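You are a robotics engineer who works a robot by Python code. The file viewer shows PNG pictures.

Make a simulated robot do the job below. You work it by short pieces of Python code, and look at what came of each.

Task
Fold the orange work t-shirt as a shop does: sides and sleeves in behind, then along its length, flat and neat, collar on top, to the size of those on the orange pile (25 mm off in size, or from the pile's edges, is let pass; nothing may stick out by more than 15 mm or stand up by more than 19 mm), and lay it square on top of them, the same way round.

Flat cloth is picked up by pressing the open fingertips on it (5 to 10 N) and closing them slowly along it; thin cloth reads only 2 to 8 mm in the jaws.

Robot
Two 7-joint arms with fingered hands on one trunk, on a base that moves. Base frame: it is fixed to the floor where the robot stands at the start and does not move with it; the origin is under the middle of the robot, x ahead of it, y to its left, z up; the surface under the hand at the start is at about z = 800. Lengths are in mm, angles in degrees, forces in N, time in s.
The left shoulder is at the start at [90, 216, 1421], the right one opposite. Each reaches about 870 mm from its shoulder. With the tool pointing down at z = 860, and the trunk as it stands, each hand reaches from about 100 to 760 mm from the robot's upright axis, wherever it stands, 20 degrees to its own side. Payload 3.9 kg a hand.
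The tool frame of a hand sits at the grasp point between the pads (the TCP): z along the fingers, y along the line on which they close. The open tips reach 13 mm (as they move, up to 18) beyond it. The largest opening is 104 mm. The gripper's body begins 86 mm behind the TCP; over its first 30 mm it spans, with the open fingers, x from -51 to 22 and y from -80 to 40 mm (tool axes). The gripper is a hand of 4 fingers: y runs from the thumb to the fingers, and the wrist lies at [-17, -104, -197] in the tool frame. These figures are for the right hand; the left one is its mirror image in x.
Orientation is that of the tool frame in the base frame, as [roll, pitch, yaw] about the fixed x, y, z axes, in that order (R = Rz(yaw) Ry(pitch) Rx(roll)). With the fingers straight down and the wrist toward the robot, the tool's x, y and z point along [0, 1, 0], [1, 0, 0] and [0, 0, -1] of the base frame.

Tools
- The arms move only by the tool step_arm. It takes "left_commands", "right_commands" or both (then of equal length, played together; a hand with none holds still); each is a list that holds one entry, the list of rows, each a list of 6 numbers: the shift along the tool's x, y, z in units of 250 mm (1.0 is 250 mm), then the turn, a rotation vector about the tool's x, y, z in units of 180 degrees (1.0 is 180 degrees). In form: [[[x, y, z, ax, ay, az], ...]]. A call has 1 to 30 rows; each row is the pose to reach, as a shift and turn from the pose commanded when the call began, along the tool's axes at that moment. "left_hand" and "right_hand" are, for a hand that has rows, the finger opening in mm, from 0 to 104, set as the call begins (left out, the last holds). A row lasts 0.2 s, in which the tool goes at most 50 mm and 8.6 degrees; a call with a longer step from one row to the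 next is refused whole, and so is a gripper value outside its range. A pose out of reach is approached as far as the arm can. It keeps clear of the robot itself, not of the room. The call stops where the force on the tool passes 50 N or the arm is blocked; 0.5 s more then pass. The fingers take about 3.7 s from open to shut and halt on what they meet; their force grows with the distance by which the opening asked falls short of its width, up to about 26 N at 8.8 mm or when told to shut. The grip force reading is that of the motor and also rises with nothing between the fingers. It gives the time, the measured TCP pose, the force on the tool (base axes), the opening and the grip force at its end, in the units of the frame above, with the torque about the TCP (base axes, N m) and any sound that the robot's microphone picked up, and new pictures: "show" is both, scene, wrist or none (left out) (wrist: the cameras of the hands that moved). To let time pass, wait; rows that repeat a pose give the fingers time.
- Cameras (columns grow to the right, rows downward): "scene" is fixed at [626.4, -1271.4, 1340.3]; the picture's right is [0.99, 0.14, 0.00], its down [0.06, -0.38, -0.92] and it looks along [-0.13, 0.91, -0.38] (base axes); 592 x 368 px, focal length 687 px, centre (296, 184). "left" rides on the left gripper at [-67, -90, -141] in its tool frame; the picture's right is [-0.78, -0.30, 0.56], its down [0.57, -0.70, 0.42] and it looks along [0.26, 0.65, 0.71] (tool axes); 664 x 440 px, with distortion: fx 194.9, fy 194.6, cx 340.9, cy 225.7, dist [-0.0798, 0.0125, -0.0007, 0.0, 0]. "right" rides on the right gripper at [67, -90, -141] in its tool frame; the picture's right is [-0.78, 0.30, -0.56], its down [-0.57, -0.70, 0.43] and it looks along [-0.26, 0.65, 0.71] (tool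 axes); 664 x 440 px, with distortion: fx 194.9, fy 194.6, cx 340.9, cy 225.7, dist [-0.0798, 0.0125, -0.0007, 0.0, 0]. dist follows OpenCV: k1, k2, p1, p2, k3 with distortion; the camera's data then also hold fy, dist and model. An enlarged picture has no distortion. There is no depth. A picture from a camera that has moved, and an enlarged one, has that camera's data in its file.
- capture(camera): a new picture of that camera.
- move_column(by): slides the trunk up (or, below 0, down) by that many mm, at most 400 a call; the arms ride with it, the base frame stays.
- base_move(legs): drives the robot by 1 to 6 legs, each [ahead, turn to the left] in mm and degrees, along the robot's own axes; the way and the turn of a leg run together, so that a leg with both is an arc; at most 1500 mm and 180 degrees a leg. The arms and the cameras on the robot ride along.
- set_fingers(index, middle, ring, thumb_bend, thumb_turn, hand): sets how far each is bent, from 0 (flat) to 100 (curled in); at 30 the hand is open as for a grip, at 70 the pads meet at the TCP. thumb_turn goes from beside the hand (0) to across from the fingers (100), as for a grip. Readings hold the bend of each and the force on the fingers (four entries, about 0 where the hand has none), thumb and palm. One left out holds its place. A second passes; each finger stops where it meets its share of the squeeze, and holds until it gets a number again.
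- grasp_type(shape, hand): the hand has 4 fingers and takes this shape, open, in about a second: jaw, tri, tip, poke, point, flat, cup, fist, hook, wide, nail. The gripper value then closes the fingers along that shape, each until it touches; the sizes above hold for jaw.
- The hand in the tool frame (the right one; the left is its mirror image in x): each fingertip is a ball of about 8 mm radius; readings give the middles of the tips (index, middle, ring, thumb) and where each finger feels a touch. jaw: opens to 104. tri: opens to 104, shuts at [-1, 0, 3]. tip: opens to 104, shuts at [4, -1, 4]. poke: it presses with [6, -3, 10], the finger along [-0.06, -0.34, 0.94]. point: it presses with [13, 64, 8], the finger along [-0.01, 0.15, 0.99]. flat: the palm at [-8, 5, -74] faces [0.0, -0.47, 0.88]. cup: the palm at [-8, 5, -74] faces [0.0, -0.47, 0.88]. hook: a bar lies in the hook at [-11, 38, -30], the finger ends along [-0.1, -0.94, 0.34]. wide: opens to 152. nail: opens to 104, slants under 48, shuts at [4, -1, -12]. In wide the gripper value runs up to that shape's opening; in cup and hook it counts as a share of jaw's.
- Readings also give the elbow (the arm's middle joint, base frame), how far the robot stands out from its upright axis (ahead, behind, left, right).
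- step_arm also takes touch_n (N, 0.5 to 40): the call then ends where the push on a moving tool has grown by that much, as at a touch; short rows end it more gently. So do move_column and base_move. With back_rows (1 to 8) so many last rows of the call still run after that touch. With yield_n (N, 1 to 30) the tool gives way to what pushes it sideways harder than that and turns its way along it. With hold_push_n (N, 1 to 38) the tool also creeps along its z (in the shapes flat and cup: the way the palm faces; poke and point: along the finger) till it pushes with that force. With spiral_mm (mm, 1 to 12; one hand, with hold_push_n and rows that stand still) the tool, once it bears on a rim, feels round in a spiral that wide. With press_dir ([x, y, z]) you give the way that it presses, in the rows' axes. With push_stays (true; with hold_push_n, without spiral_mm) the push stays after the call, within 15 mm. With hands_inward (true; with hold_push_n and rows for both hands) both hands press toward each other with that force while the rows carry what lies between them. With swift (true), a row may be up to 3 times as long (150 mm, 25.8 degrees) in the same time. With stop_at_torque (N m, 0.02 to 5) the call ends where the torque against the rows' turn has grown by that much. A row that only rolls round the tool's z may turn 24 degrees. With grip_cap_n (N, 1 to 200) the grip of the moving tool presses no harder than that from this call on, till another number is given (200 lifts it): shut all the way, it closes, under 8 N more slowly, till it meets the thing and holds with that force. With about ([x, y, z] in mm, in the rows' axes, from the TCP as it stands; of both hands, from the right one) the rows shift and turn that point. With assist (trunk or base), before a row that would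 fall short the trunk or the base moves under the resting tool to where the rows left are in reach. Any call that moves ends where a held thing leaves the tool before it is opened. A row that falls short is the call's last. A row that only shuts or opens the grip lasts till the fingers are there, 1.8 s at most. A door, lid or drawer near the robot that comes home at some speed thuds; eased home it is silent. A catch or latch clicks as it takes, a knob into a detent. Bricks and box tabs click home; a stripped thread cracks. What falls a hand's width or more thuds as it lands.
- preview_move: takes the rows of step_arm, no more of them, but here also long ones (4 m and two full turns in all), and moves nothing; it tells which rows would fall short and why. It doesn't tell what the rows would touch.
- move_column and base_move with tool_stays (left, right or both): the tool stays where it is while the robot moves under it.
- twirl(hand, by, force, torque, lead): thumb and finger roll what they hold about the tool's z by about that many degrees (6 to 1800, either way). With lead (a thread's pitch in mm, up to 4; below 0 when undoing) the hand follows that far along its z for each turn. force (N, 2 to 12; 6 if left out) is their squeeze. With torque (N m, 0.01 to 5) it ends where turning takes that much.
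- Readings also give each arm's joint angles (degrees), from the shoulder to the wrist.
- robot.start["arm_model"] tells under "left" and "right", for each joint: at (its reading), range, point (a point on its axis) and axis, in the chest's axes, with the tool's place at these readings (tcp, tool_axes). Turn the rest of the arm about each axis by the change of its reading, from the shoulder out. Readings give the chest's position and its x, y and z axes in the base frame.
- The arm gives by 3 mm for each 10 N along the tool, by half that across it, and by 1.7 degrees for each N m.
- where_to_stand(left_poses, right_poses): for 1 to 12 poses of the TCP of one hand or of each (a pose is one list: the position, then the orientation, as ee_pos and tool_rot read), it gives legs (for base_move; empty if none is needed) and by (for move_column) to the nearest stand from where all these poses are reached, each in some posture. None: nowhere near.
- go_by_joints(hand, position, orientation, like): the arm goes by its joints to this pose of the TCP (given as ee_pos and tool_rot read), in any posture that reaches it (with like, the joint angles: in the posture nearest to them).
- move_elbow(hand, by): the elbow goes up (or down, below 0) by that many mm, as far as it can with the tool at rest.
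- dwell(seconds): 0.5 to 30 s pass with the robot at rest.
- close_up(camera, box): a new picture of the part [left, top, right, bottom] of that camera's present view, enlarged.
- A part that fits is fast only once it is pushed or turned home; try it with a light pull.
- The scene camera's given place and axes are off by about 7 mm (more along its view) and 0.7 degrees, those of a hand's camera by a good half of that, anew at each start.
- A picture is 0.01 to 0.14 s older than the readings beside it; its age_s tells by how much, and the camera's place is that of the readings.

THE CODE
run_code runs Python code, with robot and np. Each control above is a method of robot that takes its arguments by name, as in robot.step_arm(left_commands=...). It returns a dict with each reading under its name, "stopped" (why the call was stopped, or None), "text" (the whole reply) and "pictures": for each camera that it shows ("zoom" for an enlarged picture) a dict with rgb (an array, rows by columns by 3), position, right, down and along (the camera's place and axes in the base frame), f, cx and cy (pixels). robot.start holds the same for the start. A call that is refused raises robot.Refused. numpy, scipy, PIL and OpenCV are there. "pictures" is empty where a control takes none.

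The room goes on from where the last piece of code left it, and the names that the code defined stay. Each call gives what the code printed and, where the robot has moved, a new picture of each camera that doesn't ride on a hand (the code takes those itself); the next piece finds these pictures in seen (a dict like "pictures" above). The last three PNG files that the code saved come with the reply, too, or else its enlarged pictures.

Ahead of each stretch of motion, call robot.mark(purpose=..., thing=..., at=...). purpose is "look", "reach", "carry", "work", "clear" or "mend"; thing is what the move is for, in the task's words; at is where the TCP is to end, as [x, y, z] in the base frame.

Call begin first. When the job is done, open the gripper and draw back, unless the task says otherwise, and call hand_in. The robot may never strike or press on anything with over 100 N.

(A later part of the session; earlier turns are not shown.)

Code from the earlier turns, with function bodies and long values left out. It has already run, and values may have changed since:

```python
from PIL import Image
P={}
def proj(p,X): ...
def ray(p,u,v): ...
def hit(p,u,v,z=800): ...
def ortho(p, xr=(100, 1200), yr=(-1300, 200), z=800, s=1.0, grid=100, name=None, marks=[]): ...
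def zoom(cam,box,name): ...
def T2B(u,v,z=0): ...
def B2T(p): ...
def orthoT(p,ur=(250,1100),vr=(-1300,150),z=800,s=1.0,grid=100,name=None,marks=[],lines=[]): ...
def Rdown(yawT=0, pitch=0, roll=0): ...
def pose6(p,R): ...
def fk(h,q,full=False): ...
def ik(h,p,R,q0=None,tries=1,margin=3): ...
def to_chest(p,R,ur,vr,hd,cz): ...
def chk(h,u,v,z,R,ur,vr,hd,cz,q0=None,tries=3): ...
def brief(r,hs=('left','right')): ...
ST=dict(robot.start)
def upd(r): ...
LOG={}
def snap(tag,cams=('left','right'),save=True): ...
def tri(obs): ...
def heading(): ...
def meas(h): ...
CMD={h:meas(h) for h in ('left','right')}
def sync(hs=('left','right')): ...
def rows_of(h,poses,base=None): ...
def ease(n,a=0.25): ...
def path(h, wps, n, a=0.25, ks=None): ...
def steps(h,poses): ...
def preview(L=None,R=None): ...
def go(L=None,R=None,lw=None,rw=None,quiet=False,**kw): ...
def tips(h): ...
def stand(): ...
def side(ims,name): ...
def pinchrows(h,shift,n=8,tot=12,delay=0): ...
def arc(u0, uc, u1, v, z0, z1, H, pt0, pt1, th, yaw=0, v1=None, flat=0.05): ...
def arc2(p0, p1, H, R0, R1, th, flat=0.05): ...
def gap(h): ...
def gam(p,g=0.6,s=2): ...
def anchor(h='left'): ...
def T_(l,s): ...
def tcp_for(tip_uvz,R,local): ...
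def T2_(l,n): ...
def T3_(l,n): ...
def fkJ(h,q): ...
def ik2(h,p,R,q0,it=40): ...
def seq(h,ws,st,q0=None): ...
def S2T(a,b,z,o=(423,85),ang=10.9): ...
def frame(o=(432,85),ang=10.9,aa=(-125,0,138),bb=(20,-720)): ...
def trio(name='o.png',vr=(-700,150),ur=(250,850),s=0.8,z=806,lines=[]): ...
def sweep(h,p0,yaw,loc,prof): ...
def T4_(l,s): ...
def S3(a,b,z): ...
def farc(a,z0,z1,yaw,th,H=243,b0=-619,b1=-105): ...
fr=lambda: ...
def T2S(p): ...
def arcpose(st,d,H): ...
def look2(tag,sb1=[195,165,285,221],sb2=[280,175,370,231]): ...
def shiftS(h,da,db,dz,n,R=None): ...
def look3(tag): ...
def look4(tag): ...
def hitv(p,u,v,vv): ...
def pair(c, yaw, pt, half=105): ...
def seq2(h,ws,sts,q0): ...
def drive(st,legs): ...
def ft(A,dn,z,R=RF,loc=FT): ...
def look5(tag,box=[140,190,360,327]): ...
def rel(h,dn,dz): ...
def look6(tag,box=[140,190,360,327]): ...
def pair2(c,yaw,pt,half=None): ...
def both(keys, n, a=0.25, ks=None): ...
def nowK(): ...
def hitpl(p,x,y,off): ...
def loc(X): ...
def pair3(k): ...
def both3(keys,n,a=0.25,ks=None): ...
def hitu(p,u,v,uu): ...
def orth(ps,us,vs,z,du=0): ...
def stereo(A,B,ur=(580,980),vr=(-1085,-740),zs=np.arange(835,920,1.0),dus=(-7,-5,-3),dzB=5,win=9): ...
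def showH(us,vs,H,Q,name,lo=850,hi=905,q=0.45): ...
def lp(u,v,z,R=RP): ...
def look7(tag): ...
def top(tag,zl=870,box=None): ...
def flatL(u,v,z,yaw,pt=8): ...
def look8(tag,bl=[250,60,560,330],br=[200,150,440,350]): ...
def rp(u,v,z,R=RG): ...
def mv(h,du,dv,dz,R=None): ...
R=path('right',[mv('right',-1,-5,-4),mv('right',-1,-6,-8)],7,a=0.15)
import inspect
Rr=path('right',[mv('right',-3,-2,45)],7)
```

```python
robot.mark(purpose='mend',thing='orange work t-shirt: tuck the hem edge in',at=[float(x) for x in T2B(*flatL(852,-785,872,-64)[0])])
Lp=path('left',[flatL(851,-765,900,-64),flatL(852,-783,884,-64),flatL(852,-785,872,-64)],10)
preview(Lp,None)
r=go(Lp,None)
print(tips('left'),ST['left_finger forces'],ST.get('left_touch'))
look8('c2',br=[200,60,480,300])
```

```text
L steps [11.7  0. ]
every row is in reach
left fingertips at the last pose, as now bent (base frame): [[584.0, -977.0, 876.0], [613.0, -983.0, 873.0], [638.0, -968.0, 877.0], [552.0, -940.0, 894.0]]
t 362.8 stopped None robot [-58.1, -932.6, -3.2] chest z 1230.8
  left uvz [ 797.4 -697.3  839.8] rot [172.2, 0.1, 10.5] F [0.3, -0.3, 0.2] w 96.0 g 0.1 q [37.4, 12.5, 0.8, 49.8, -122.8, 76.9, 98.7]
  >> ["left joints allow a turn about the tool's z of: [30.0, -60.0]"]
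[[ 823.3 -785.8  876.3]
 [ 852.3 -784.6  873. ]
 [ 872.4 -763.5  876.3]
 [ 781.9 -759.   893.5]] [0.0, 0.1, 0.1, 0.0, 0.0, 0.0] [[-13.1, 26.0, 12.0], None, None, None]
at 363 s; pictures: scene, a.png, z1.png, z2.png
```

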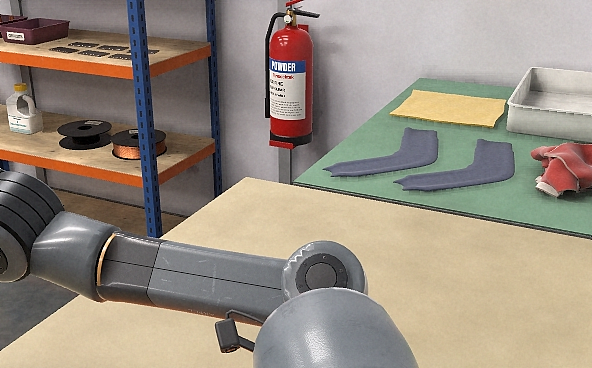

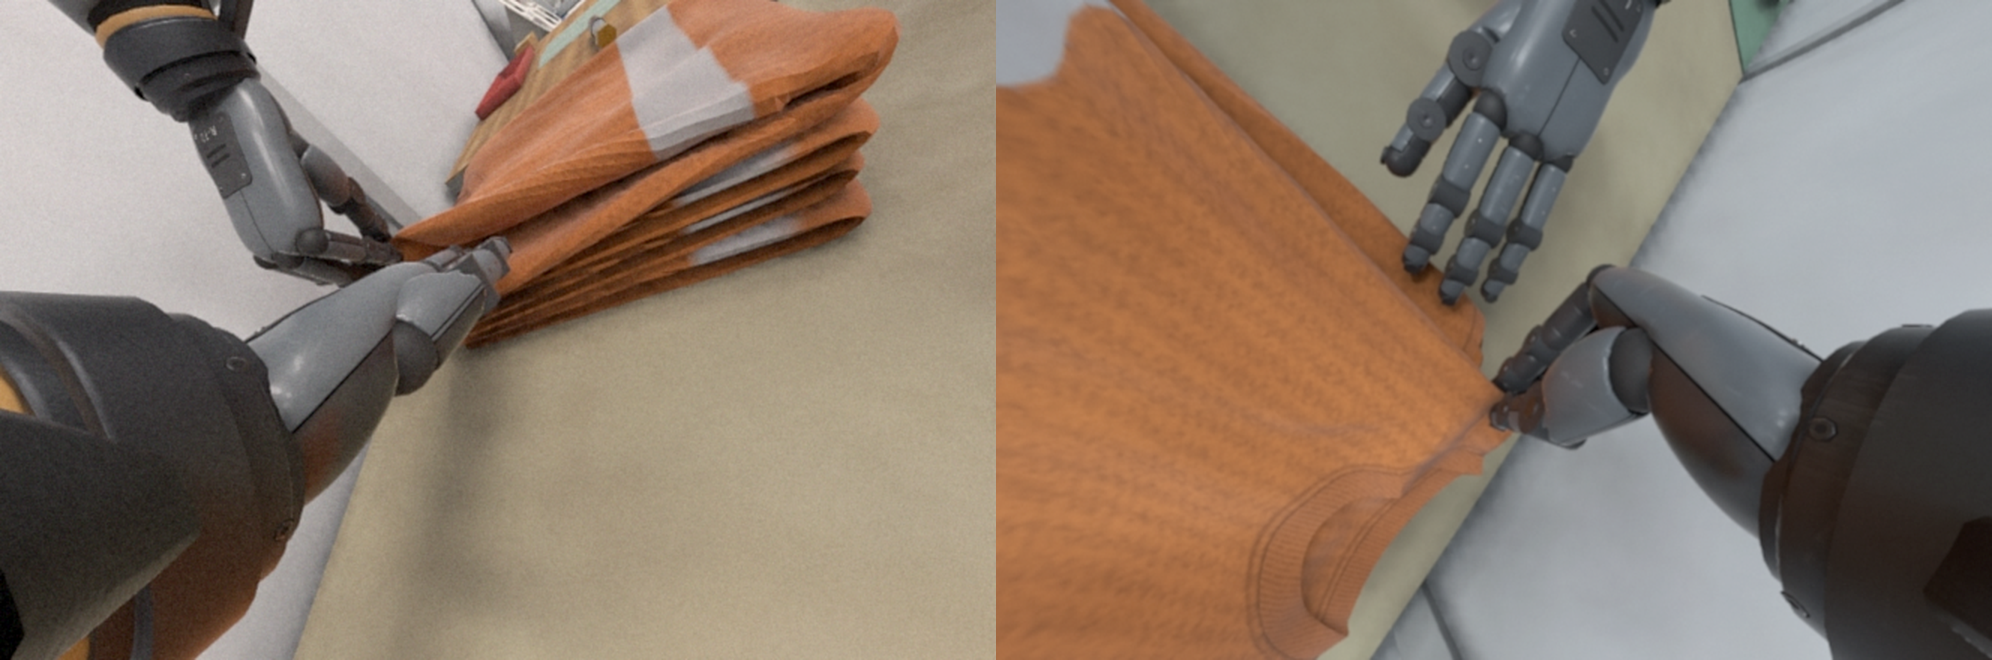

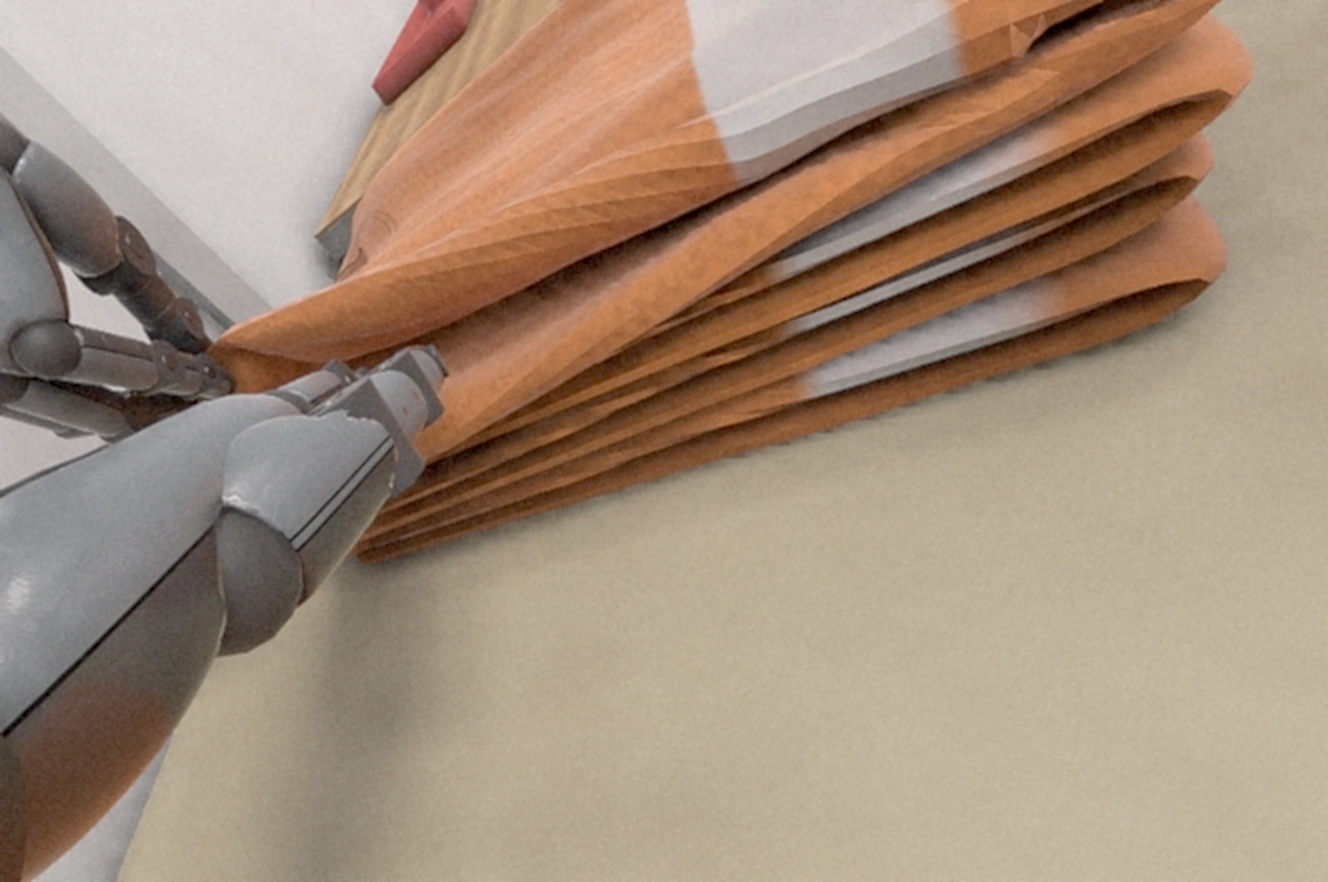

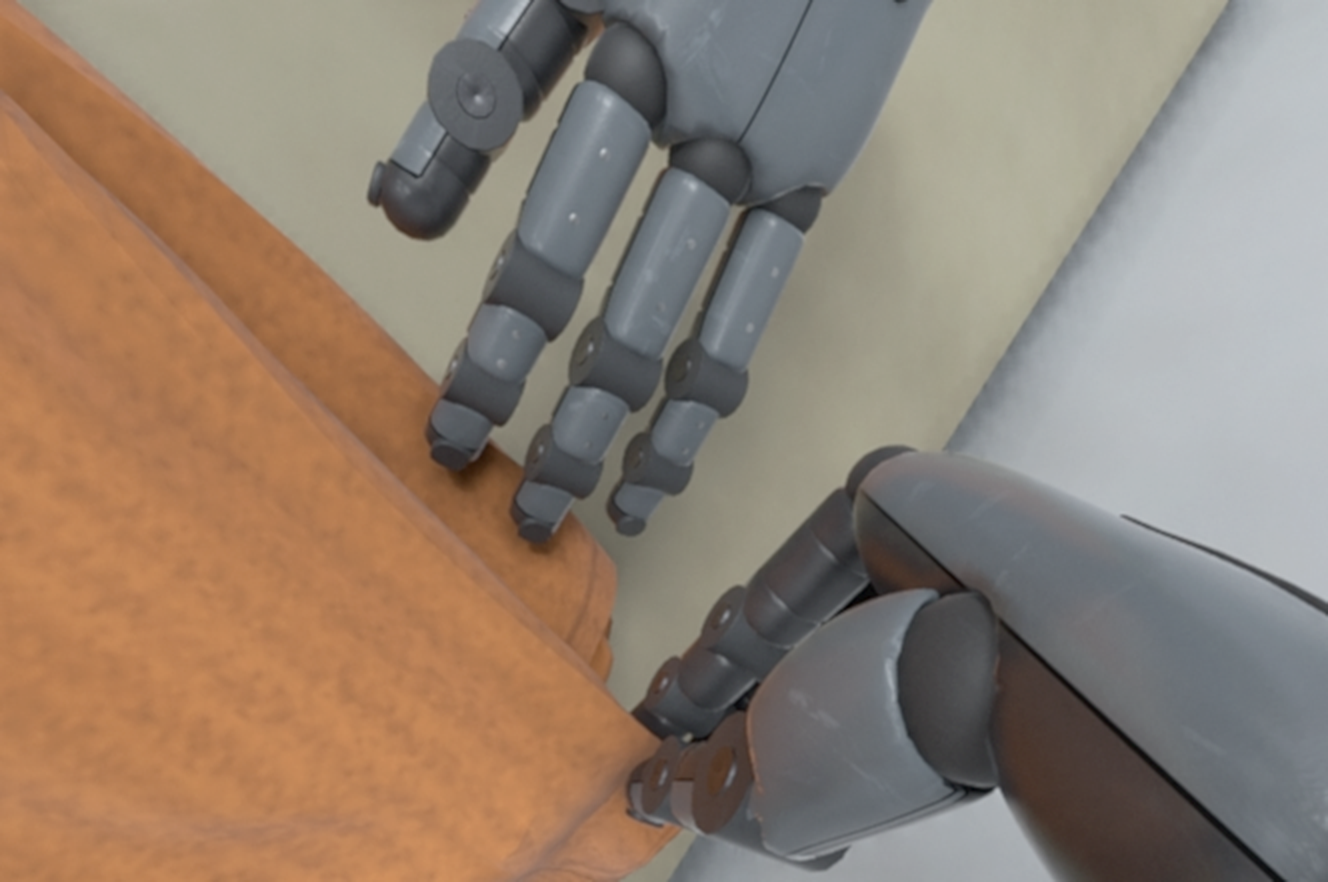

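```python
Lp=path('left',[flatL(852,-789,868,-64),flatL(852,-797,866.5,-64)],6)
r=go(Lp,None,touch_n=1.5)
print(tips('left'),ST['left_finger forces'],ST.get('left_touch'))
look8('c3',br=[200,60,480,300])
```

```text
t 364.4 stopped None robot [-58.1, -932.6, -3.2] chest z 1230.8
  left uvz [ 797.  -709.7  833.8] rot [172.2, 0.1, 10.5] F [0.4, -0.2, 0.4] w 96.0 g 0.1 q [37.0, 11.4, 0.0, 50.0, -123.1, 75.6, 99.2]
  >> ["left joints allow a turn about the tool's z of: [30.0, -60.0]"]
[[ 822.9 -798.3  870.3]
 [ 851.9 -797.1  867. ]
 [ 872.  -775.9  870.3]
 [ 781.5 -771.5  887.5]] [0.0, 0.0, 0.0, 0.1, 0.0, 0.1] [[-13.1, 26.0, 12.0], None, None, None]
at 364 s; pictures: scene, a.png, z1.png, z2.png
```

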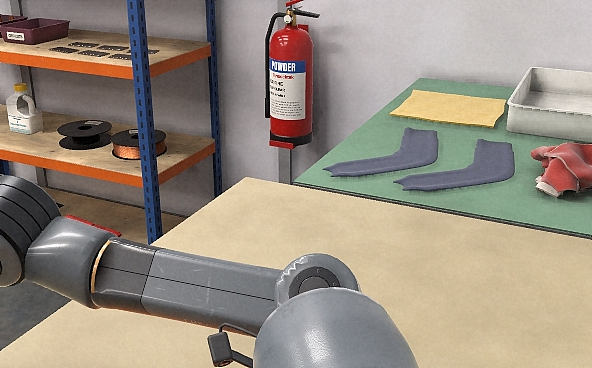

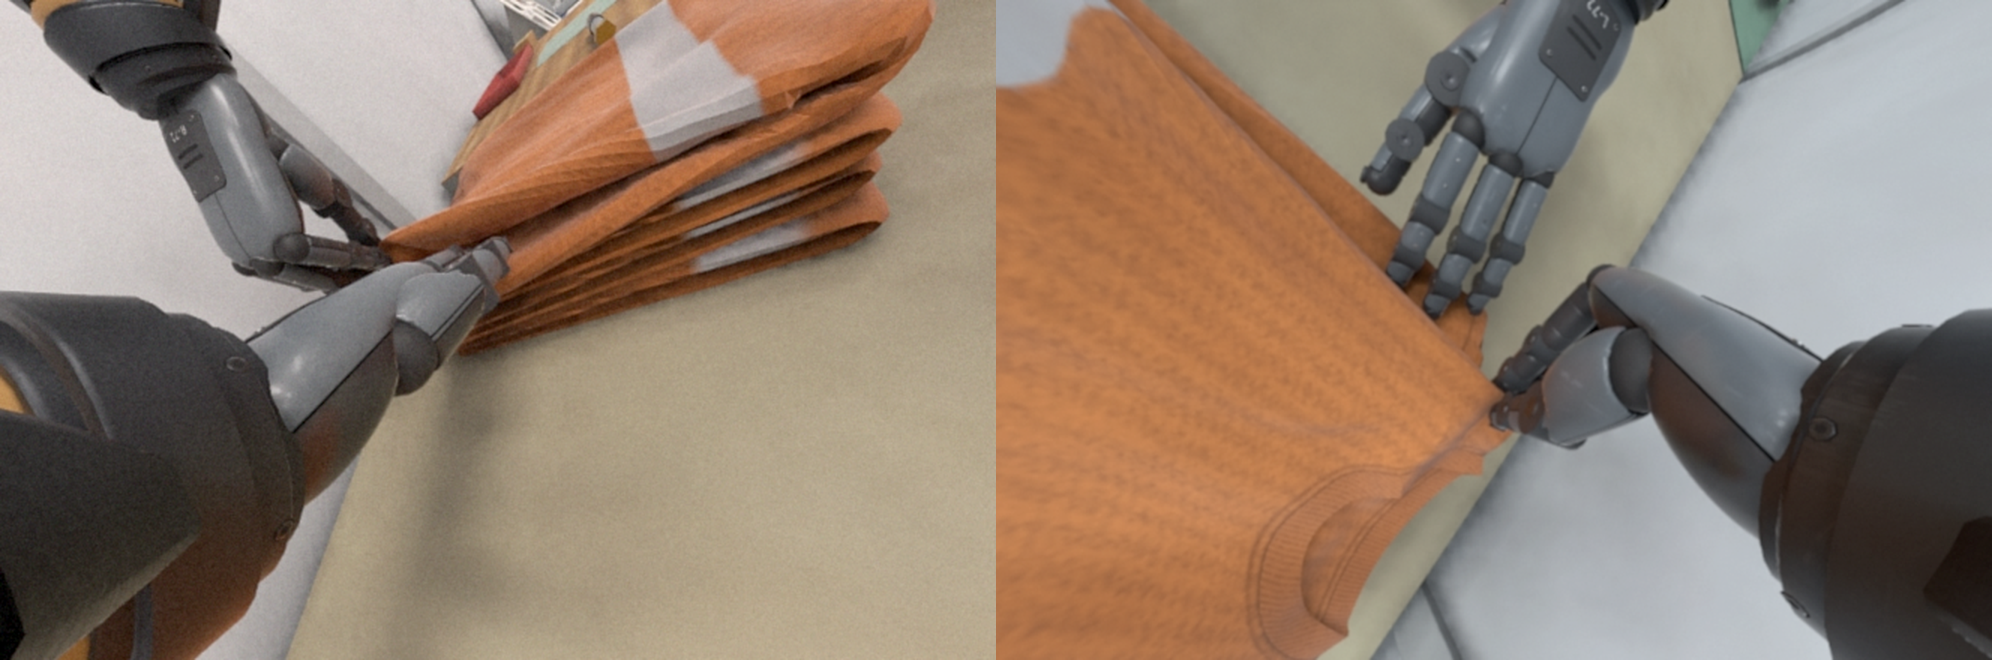

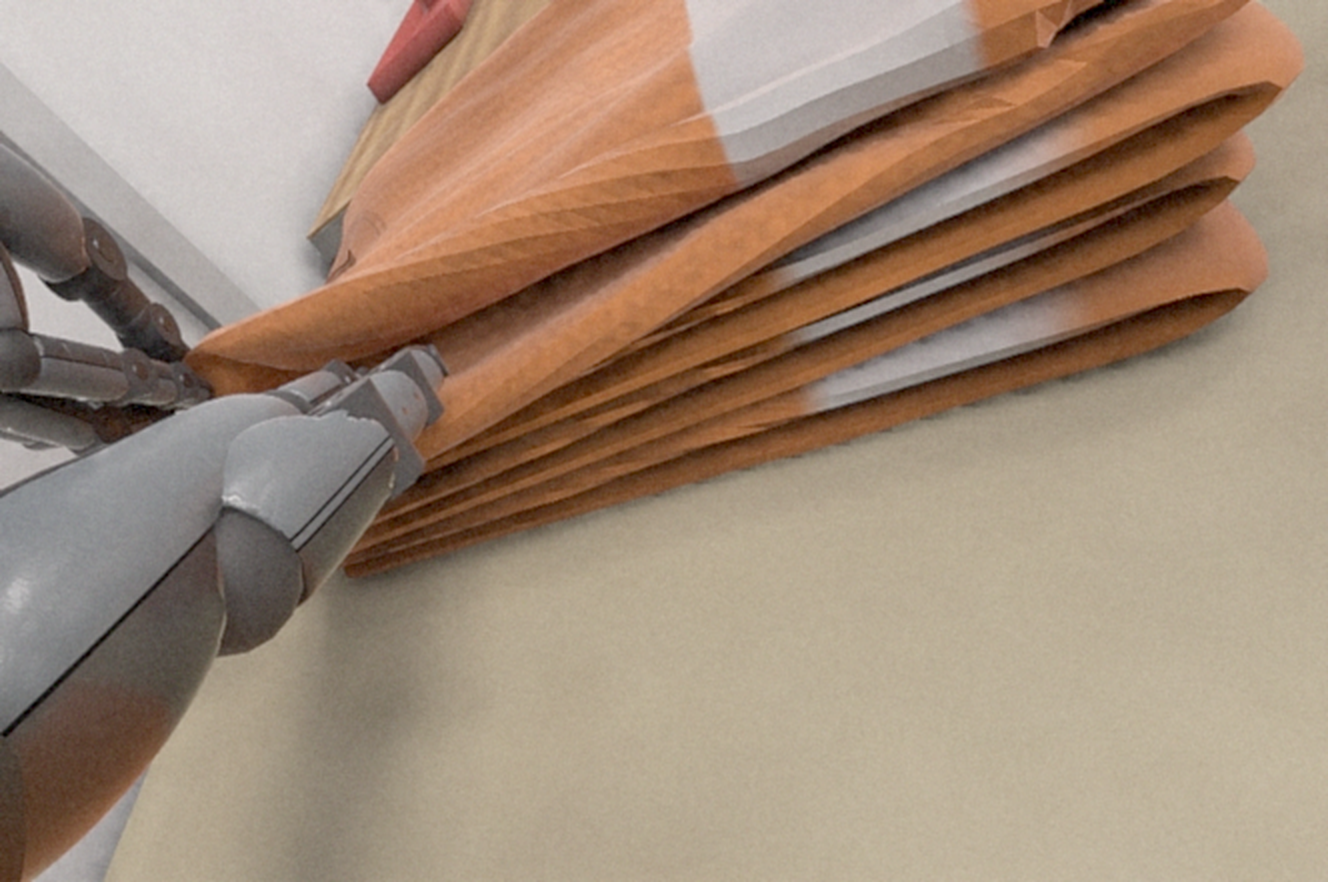

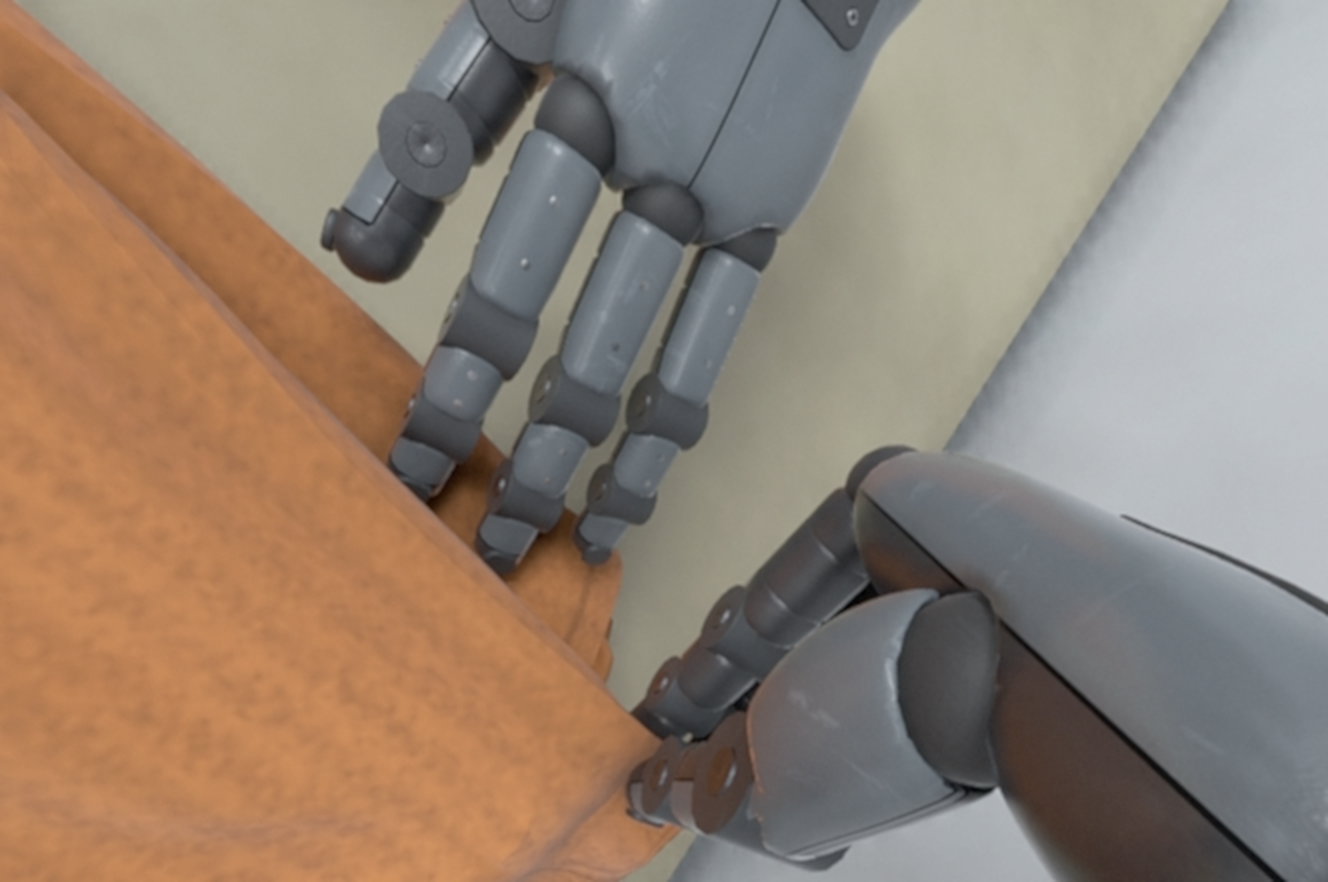

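```python
Lp=path('left',[flatL(852,-797,858,-64)],8,a=0.05)
r=go(Lp,None,touch_n=0.9)
print(tips('left'),ST['left_finger forces'],ST.get('left_touch'))
look8('c4',br=[200,60,480,300])
```

```text
t 366.1 stopped stopped in row 6 (left hand): the force on the tool changed by as much as was asked; the commanded pose now lies on the row's line, as far along as the tool got robot [-58.1, -932.6, -3.2] chest z 1230.4
  left uvz [ 797.7 -710.3  830.9] rot [172.0, 0.0, 10.5] F [-0.2, 0.0, 1.0] w 96.0 g 0.0 q [37.5, 13.3, -3.9, 48.8, -119.1, 73.8, 99.4]
  >> ["left joints allow a turn about the tool's z of: [30.0, -60.0]", "stopped in row 6 (left hand): the force on the tool changed by as much as was asked; the commanded pose now lies on the row's line, as far along as the tool got"]
[[ 822.8 -798.3  869.3]
 [ 852.5 -797.4  865.8]
 [ 872.5 -776.4  867.8]
 [ 782.  -771.9  884.7]] [0.1, 0.0, 0.0, 0.1, 0.0, 0.0] [[-13.1, 26.0, 12.0], None, None, None]
at 366 s; pictures: scene, a.png, z1.png, z2.png
```

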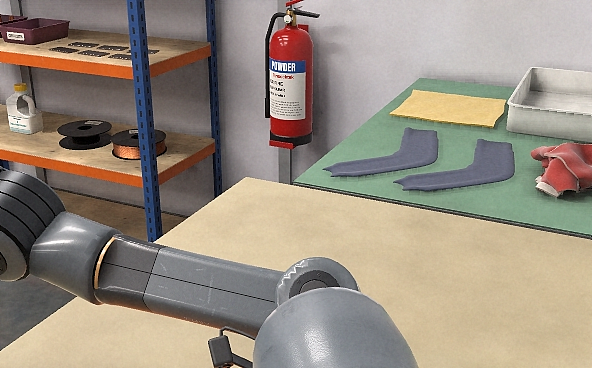

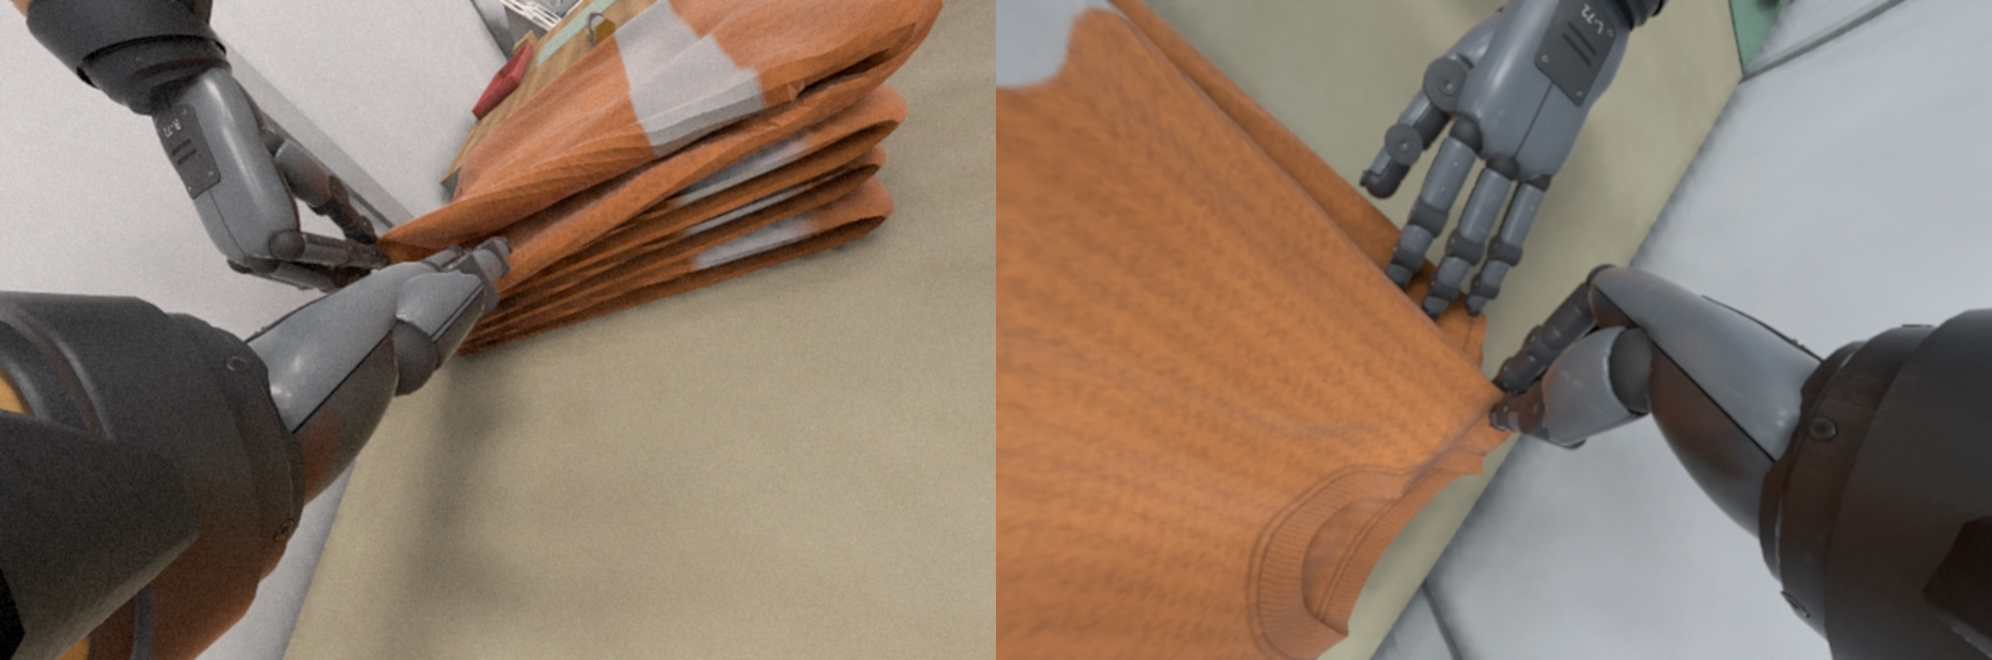

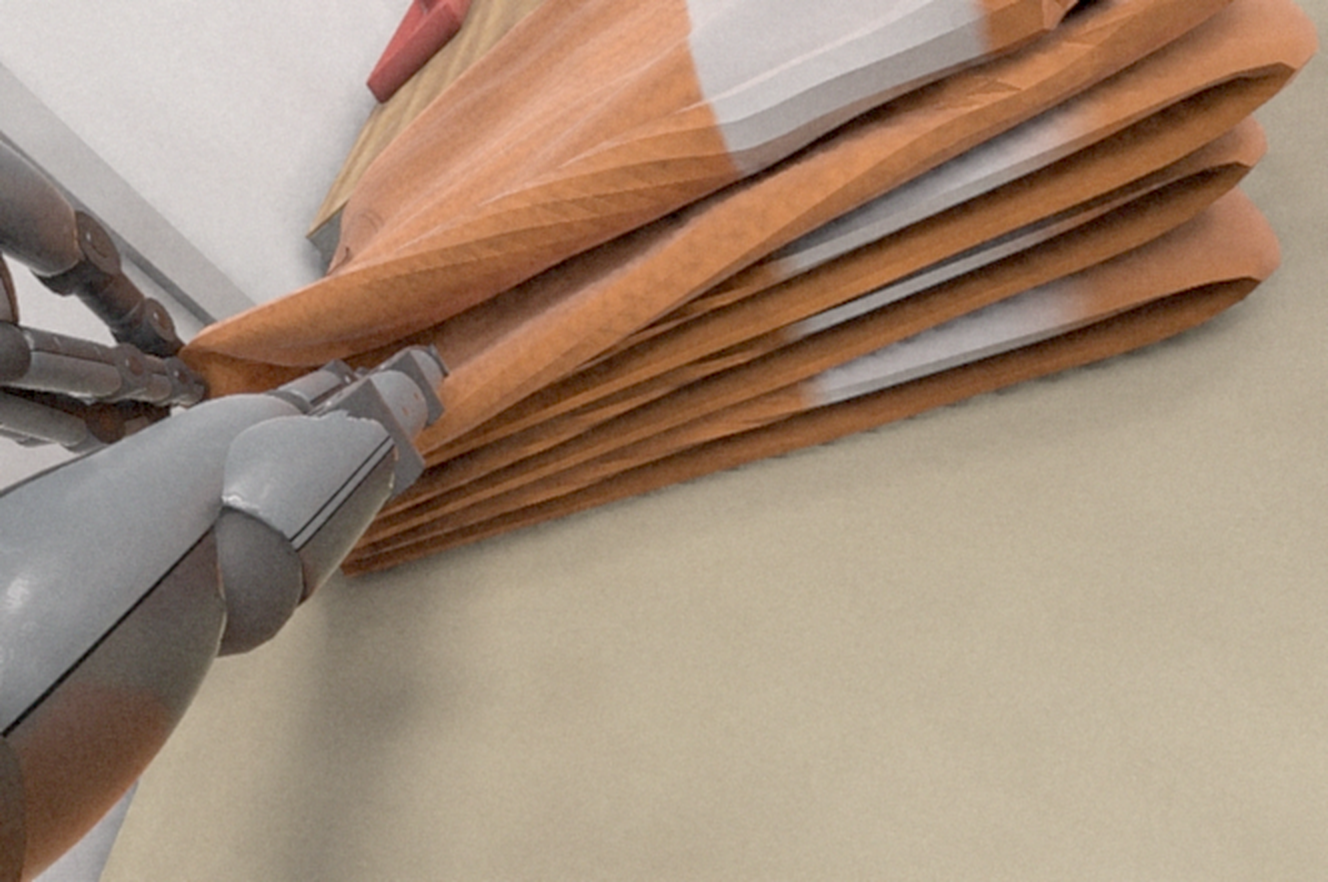

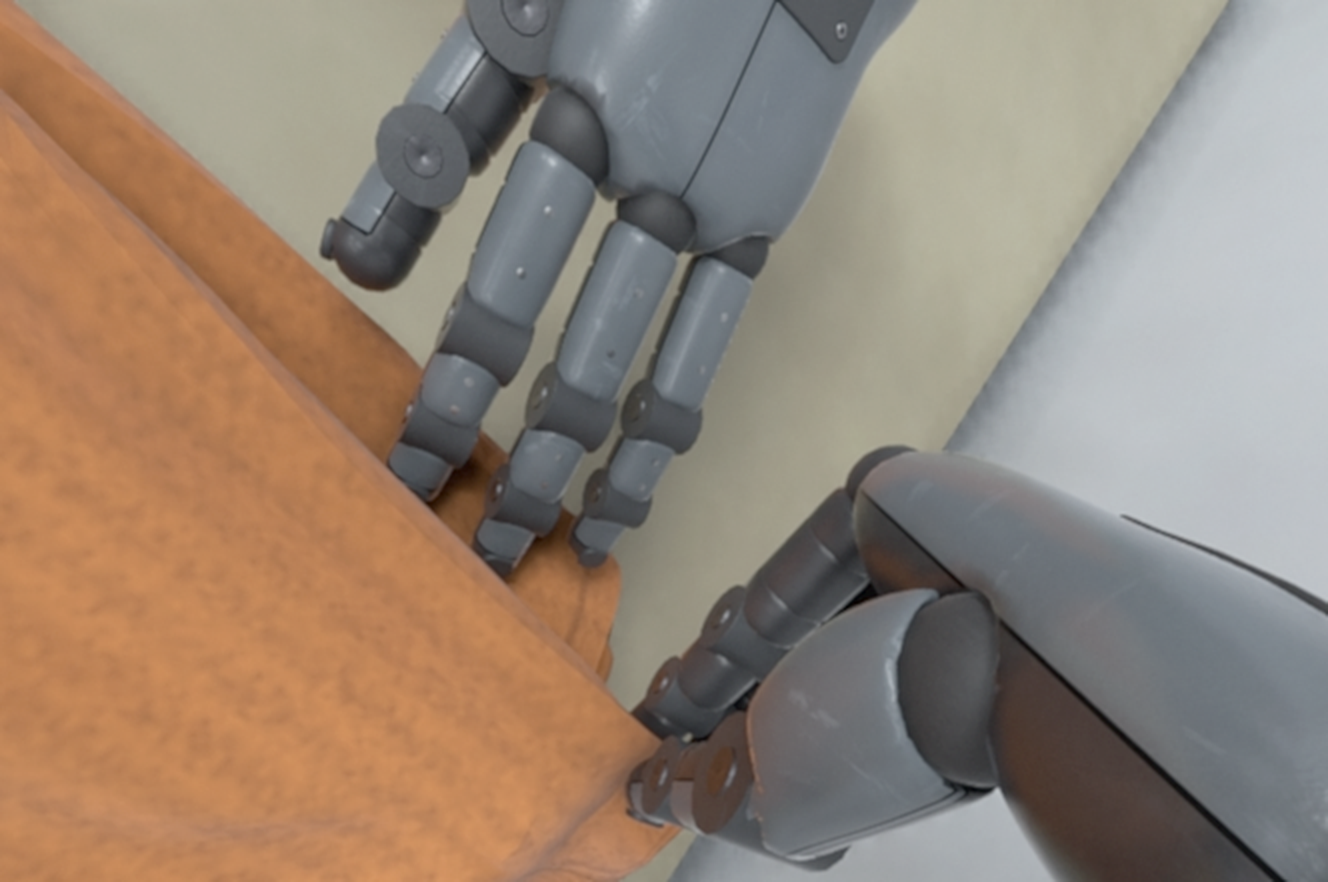

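```python
Lp=path('left',[mv('left',-1,-24,-0.5)],7)
r=go(Lp,None)
print(tips('left'),ST['left_finger forces'],gap('right'))
look8('c5',br=[200,60,480,300])
```

```text
t 368.4 stopped None robot [-58.1, -932.6, -3.2] chest z 1230.4
  left uvz [ 796.5 -734.2  829.8] rot [171.8, 0.0, 10.6] F [0.1, 0.7, 1.7] w 96.0 g 0.0 q [36.6, 11.7, -5.5, 50.8, -119.9, 72.4, 101.7]
  >> ["left joints allow a turn about the tool's z of: [30.0, -60.0]"]
[[ 821.7 -822.   868.5]
 [ 851.4 -821.1  865. ]
 [ 871.4 -800.   867. ]
 [ 780.8 -795.6  883.8]] [0.0, 0.0, 0.1, 0.0, 0.0, 0.0] [14.6, 14.3, 29.5]
at 368 s; pictures: scene, a.png, z1.png, z2.png
```

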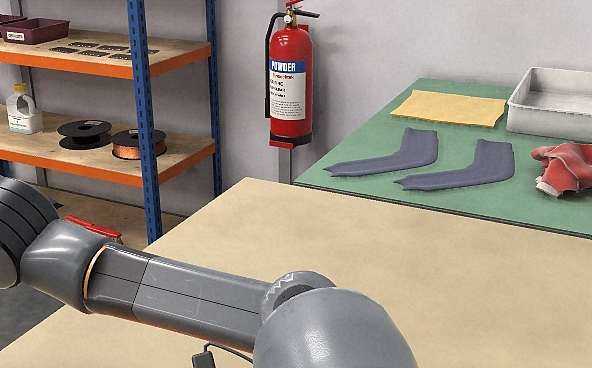

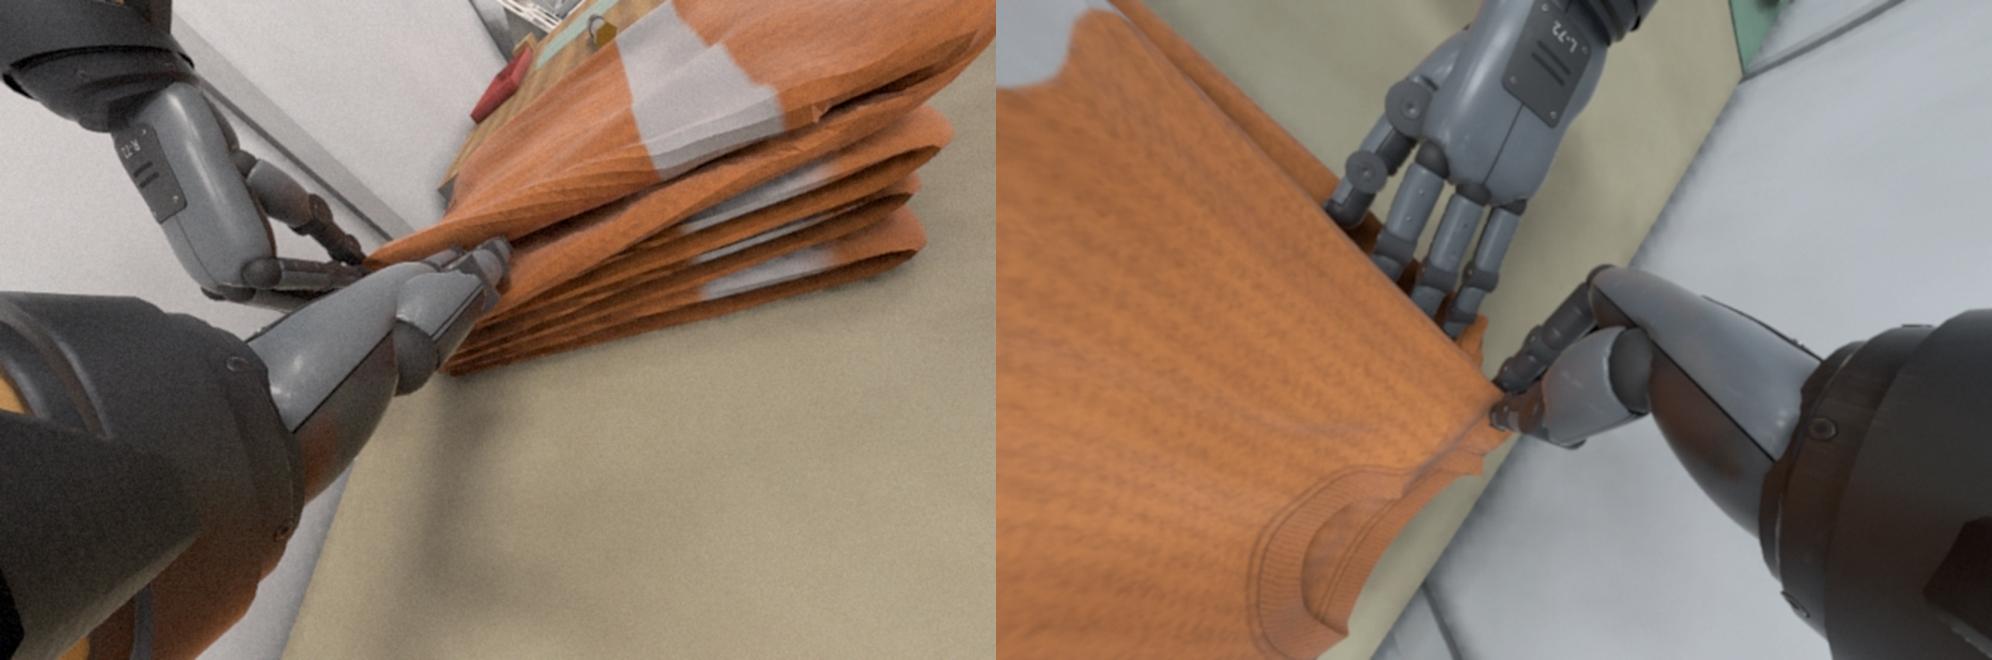

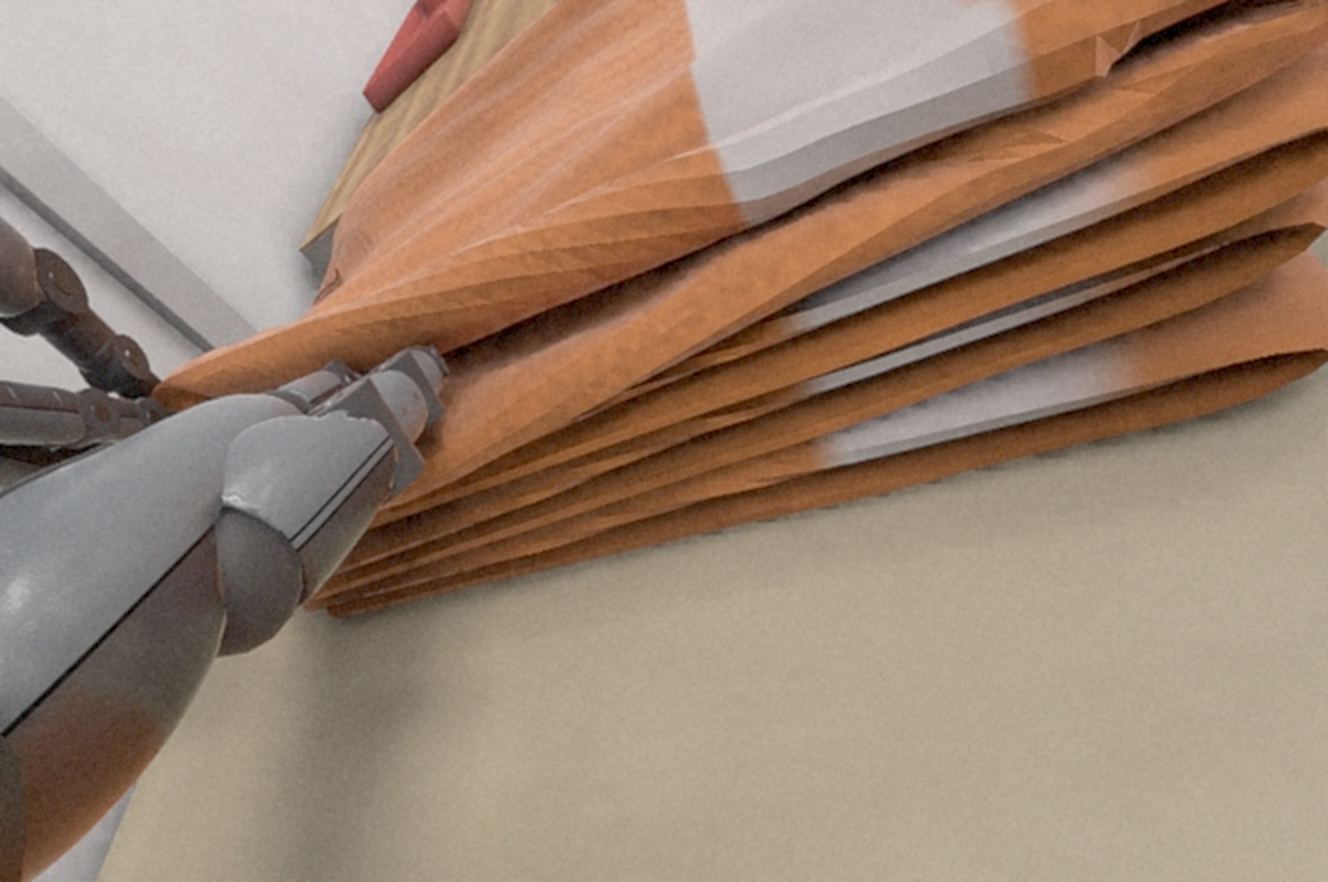

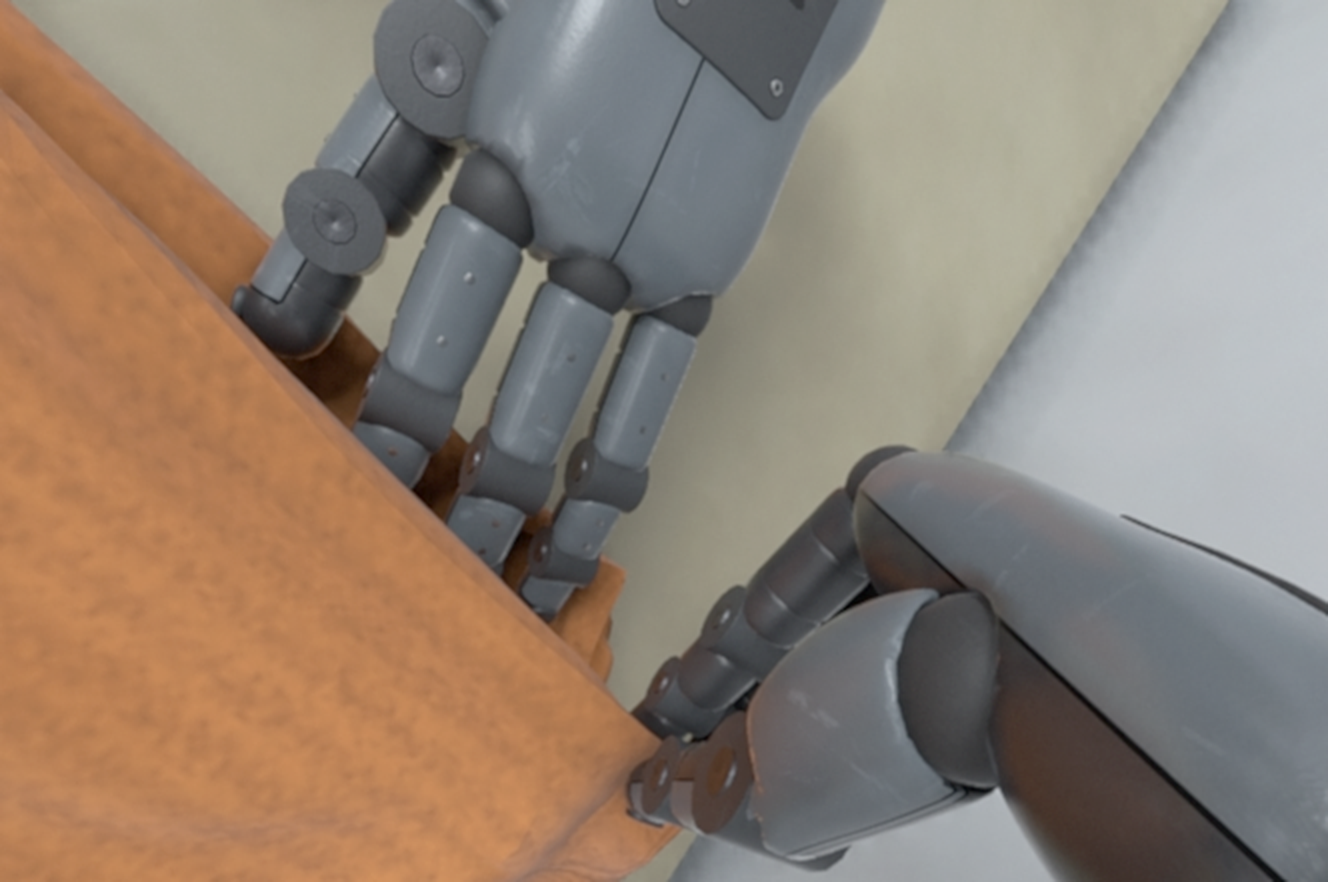

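```python
a=LOG['c2_r']['rgb'].astype(float); b=LOG['c5_r']['rgb'].astype(float); c=LOG['c4_r']['rgb'].astype(float)
def om(x): return ((x[...,0]-x[...,2])/(x.sum(2)+1)>0.2)
im=np.stack([om(a),om(c),om(b)],-1).astype(np.uint8)*255
Image.fromarray(im).resize((im.shape[1]*2,im.shape[0]*2),Image.NEAREST).save('a.png')
LOG['c5_r2']=zoom('right',[270,160,360,250],'z2.png'); gam(LOG['c5_r2'],0.6,2).save('z2.png')
LOG['c5_l2']=zoom('left',[280,120,440,260],'z1.png'); gam(LOG['c5_l2'],0.6,2).save('z1.png')
for k,pts in [('c2_r',[(200,170),(330,290),(440,385),(560,510),(615,575)]),('c5_r',[(200,175),(345,315),(460,432),(625,570)])]:
    print(k,[B2T(hit(LOG[k],x/2,y/2,865)).round()[:2] for x,y in pts])
```

```text
c2_r [array([ 749., -776.]), array([ 782., -773.]), array([ 815., -770.]), array([ 865., -770.]), array([ 895., -772.])]
c5_r [array([ 749., -776.]), array([ 788., -775.]), array([ 827., -775.]), array([ 896., -768.])]
at 368 s; pictures: a.png, z2.png, z1.png
```

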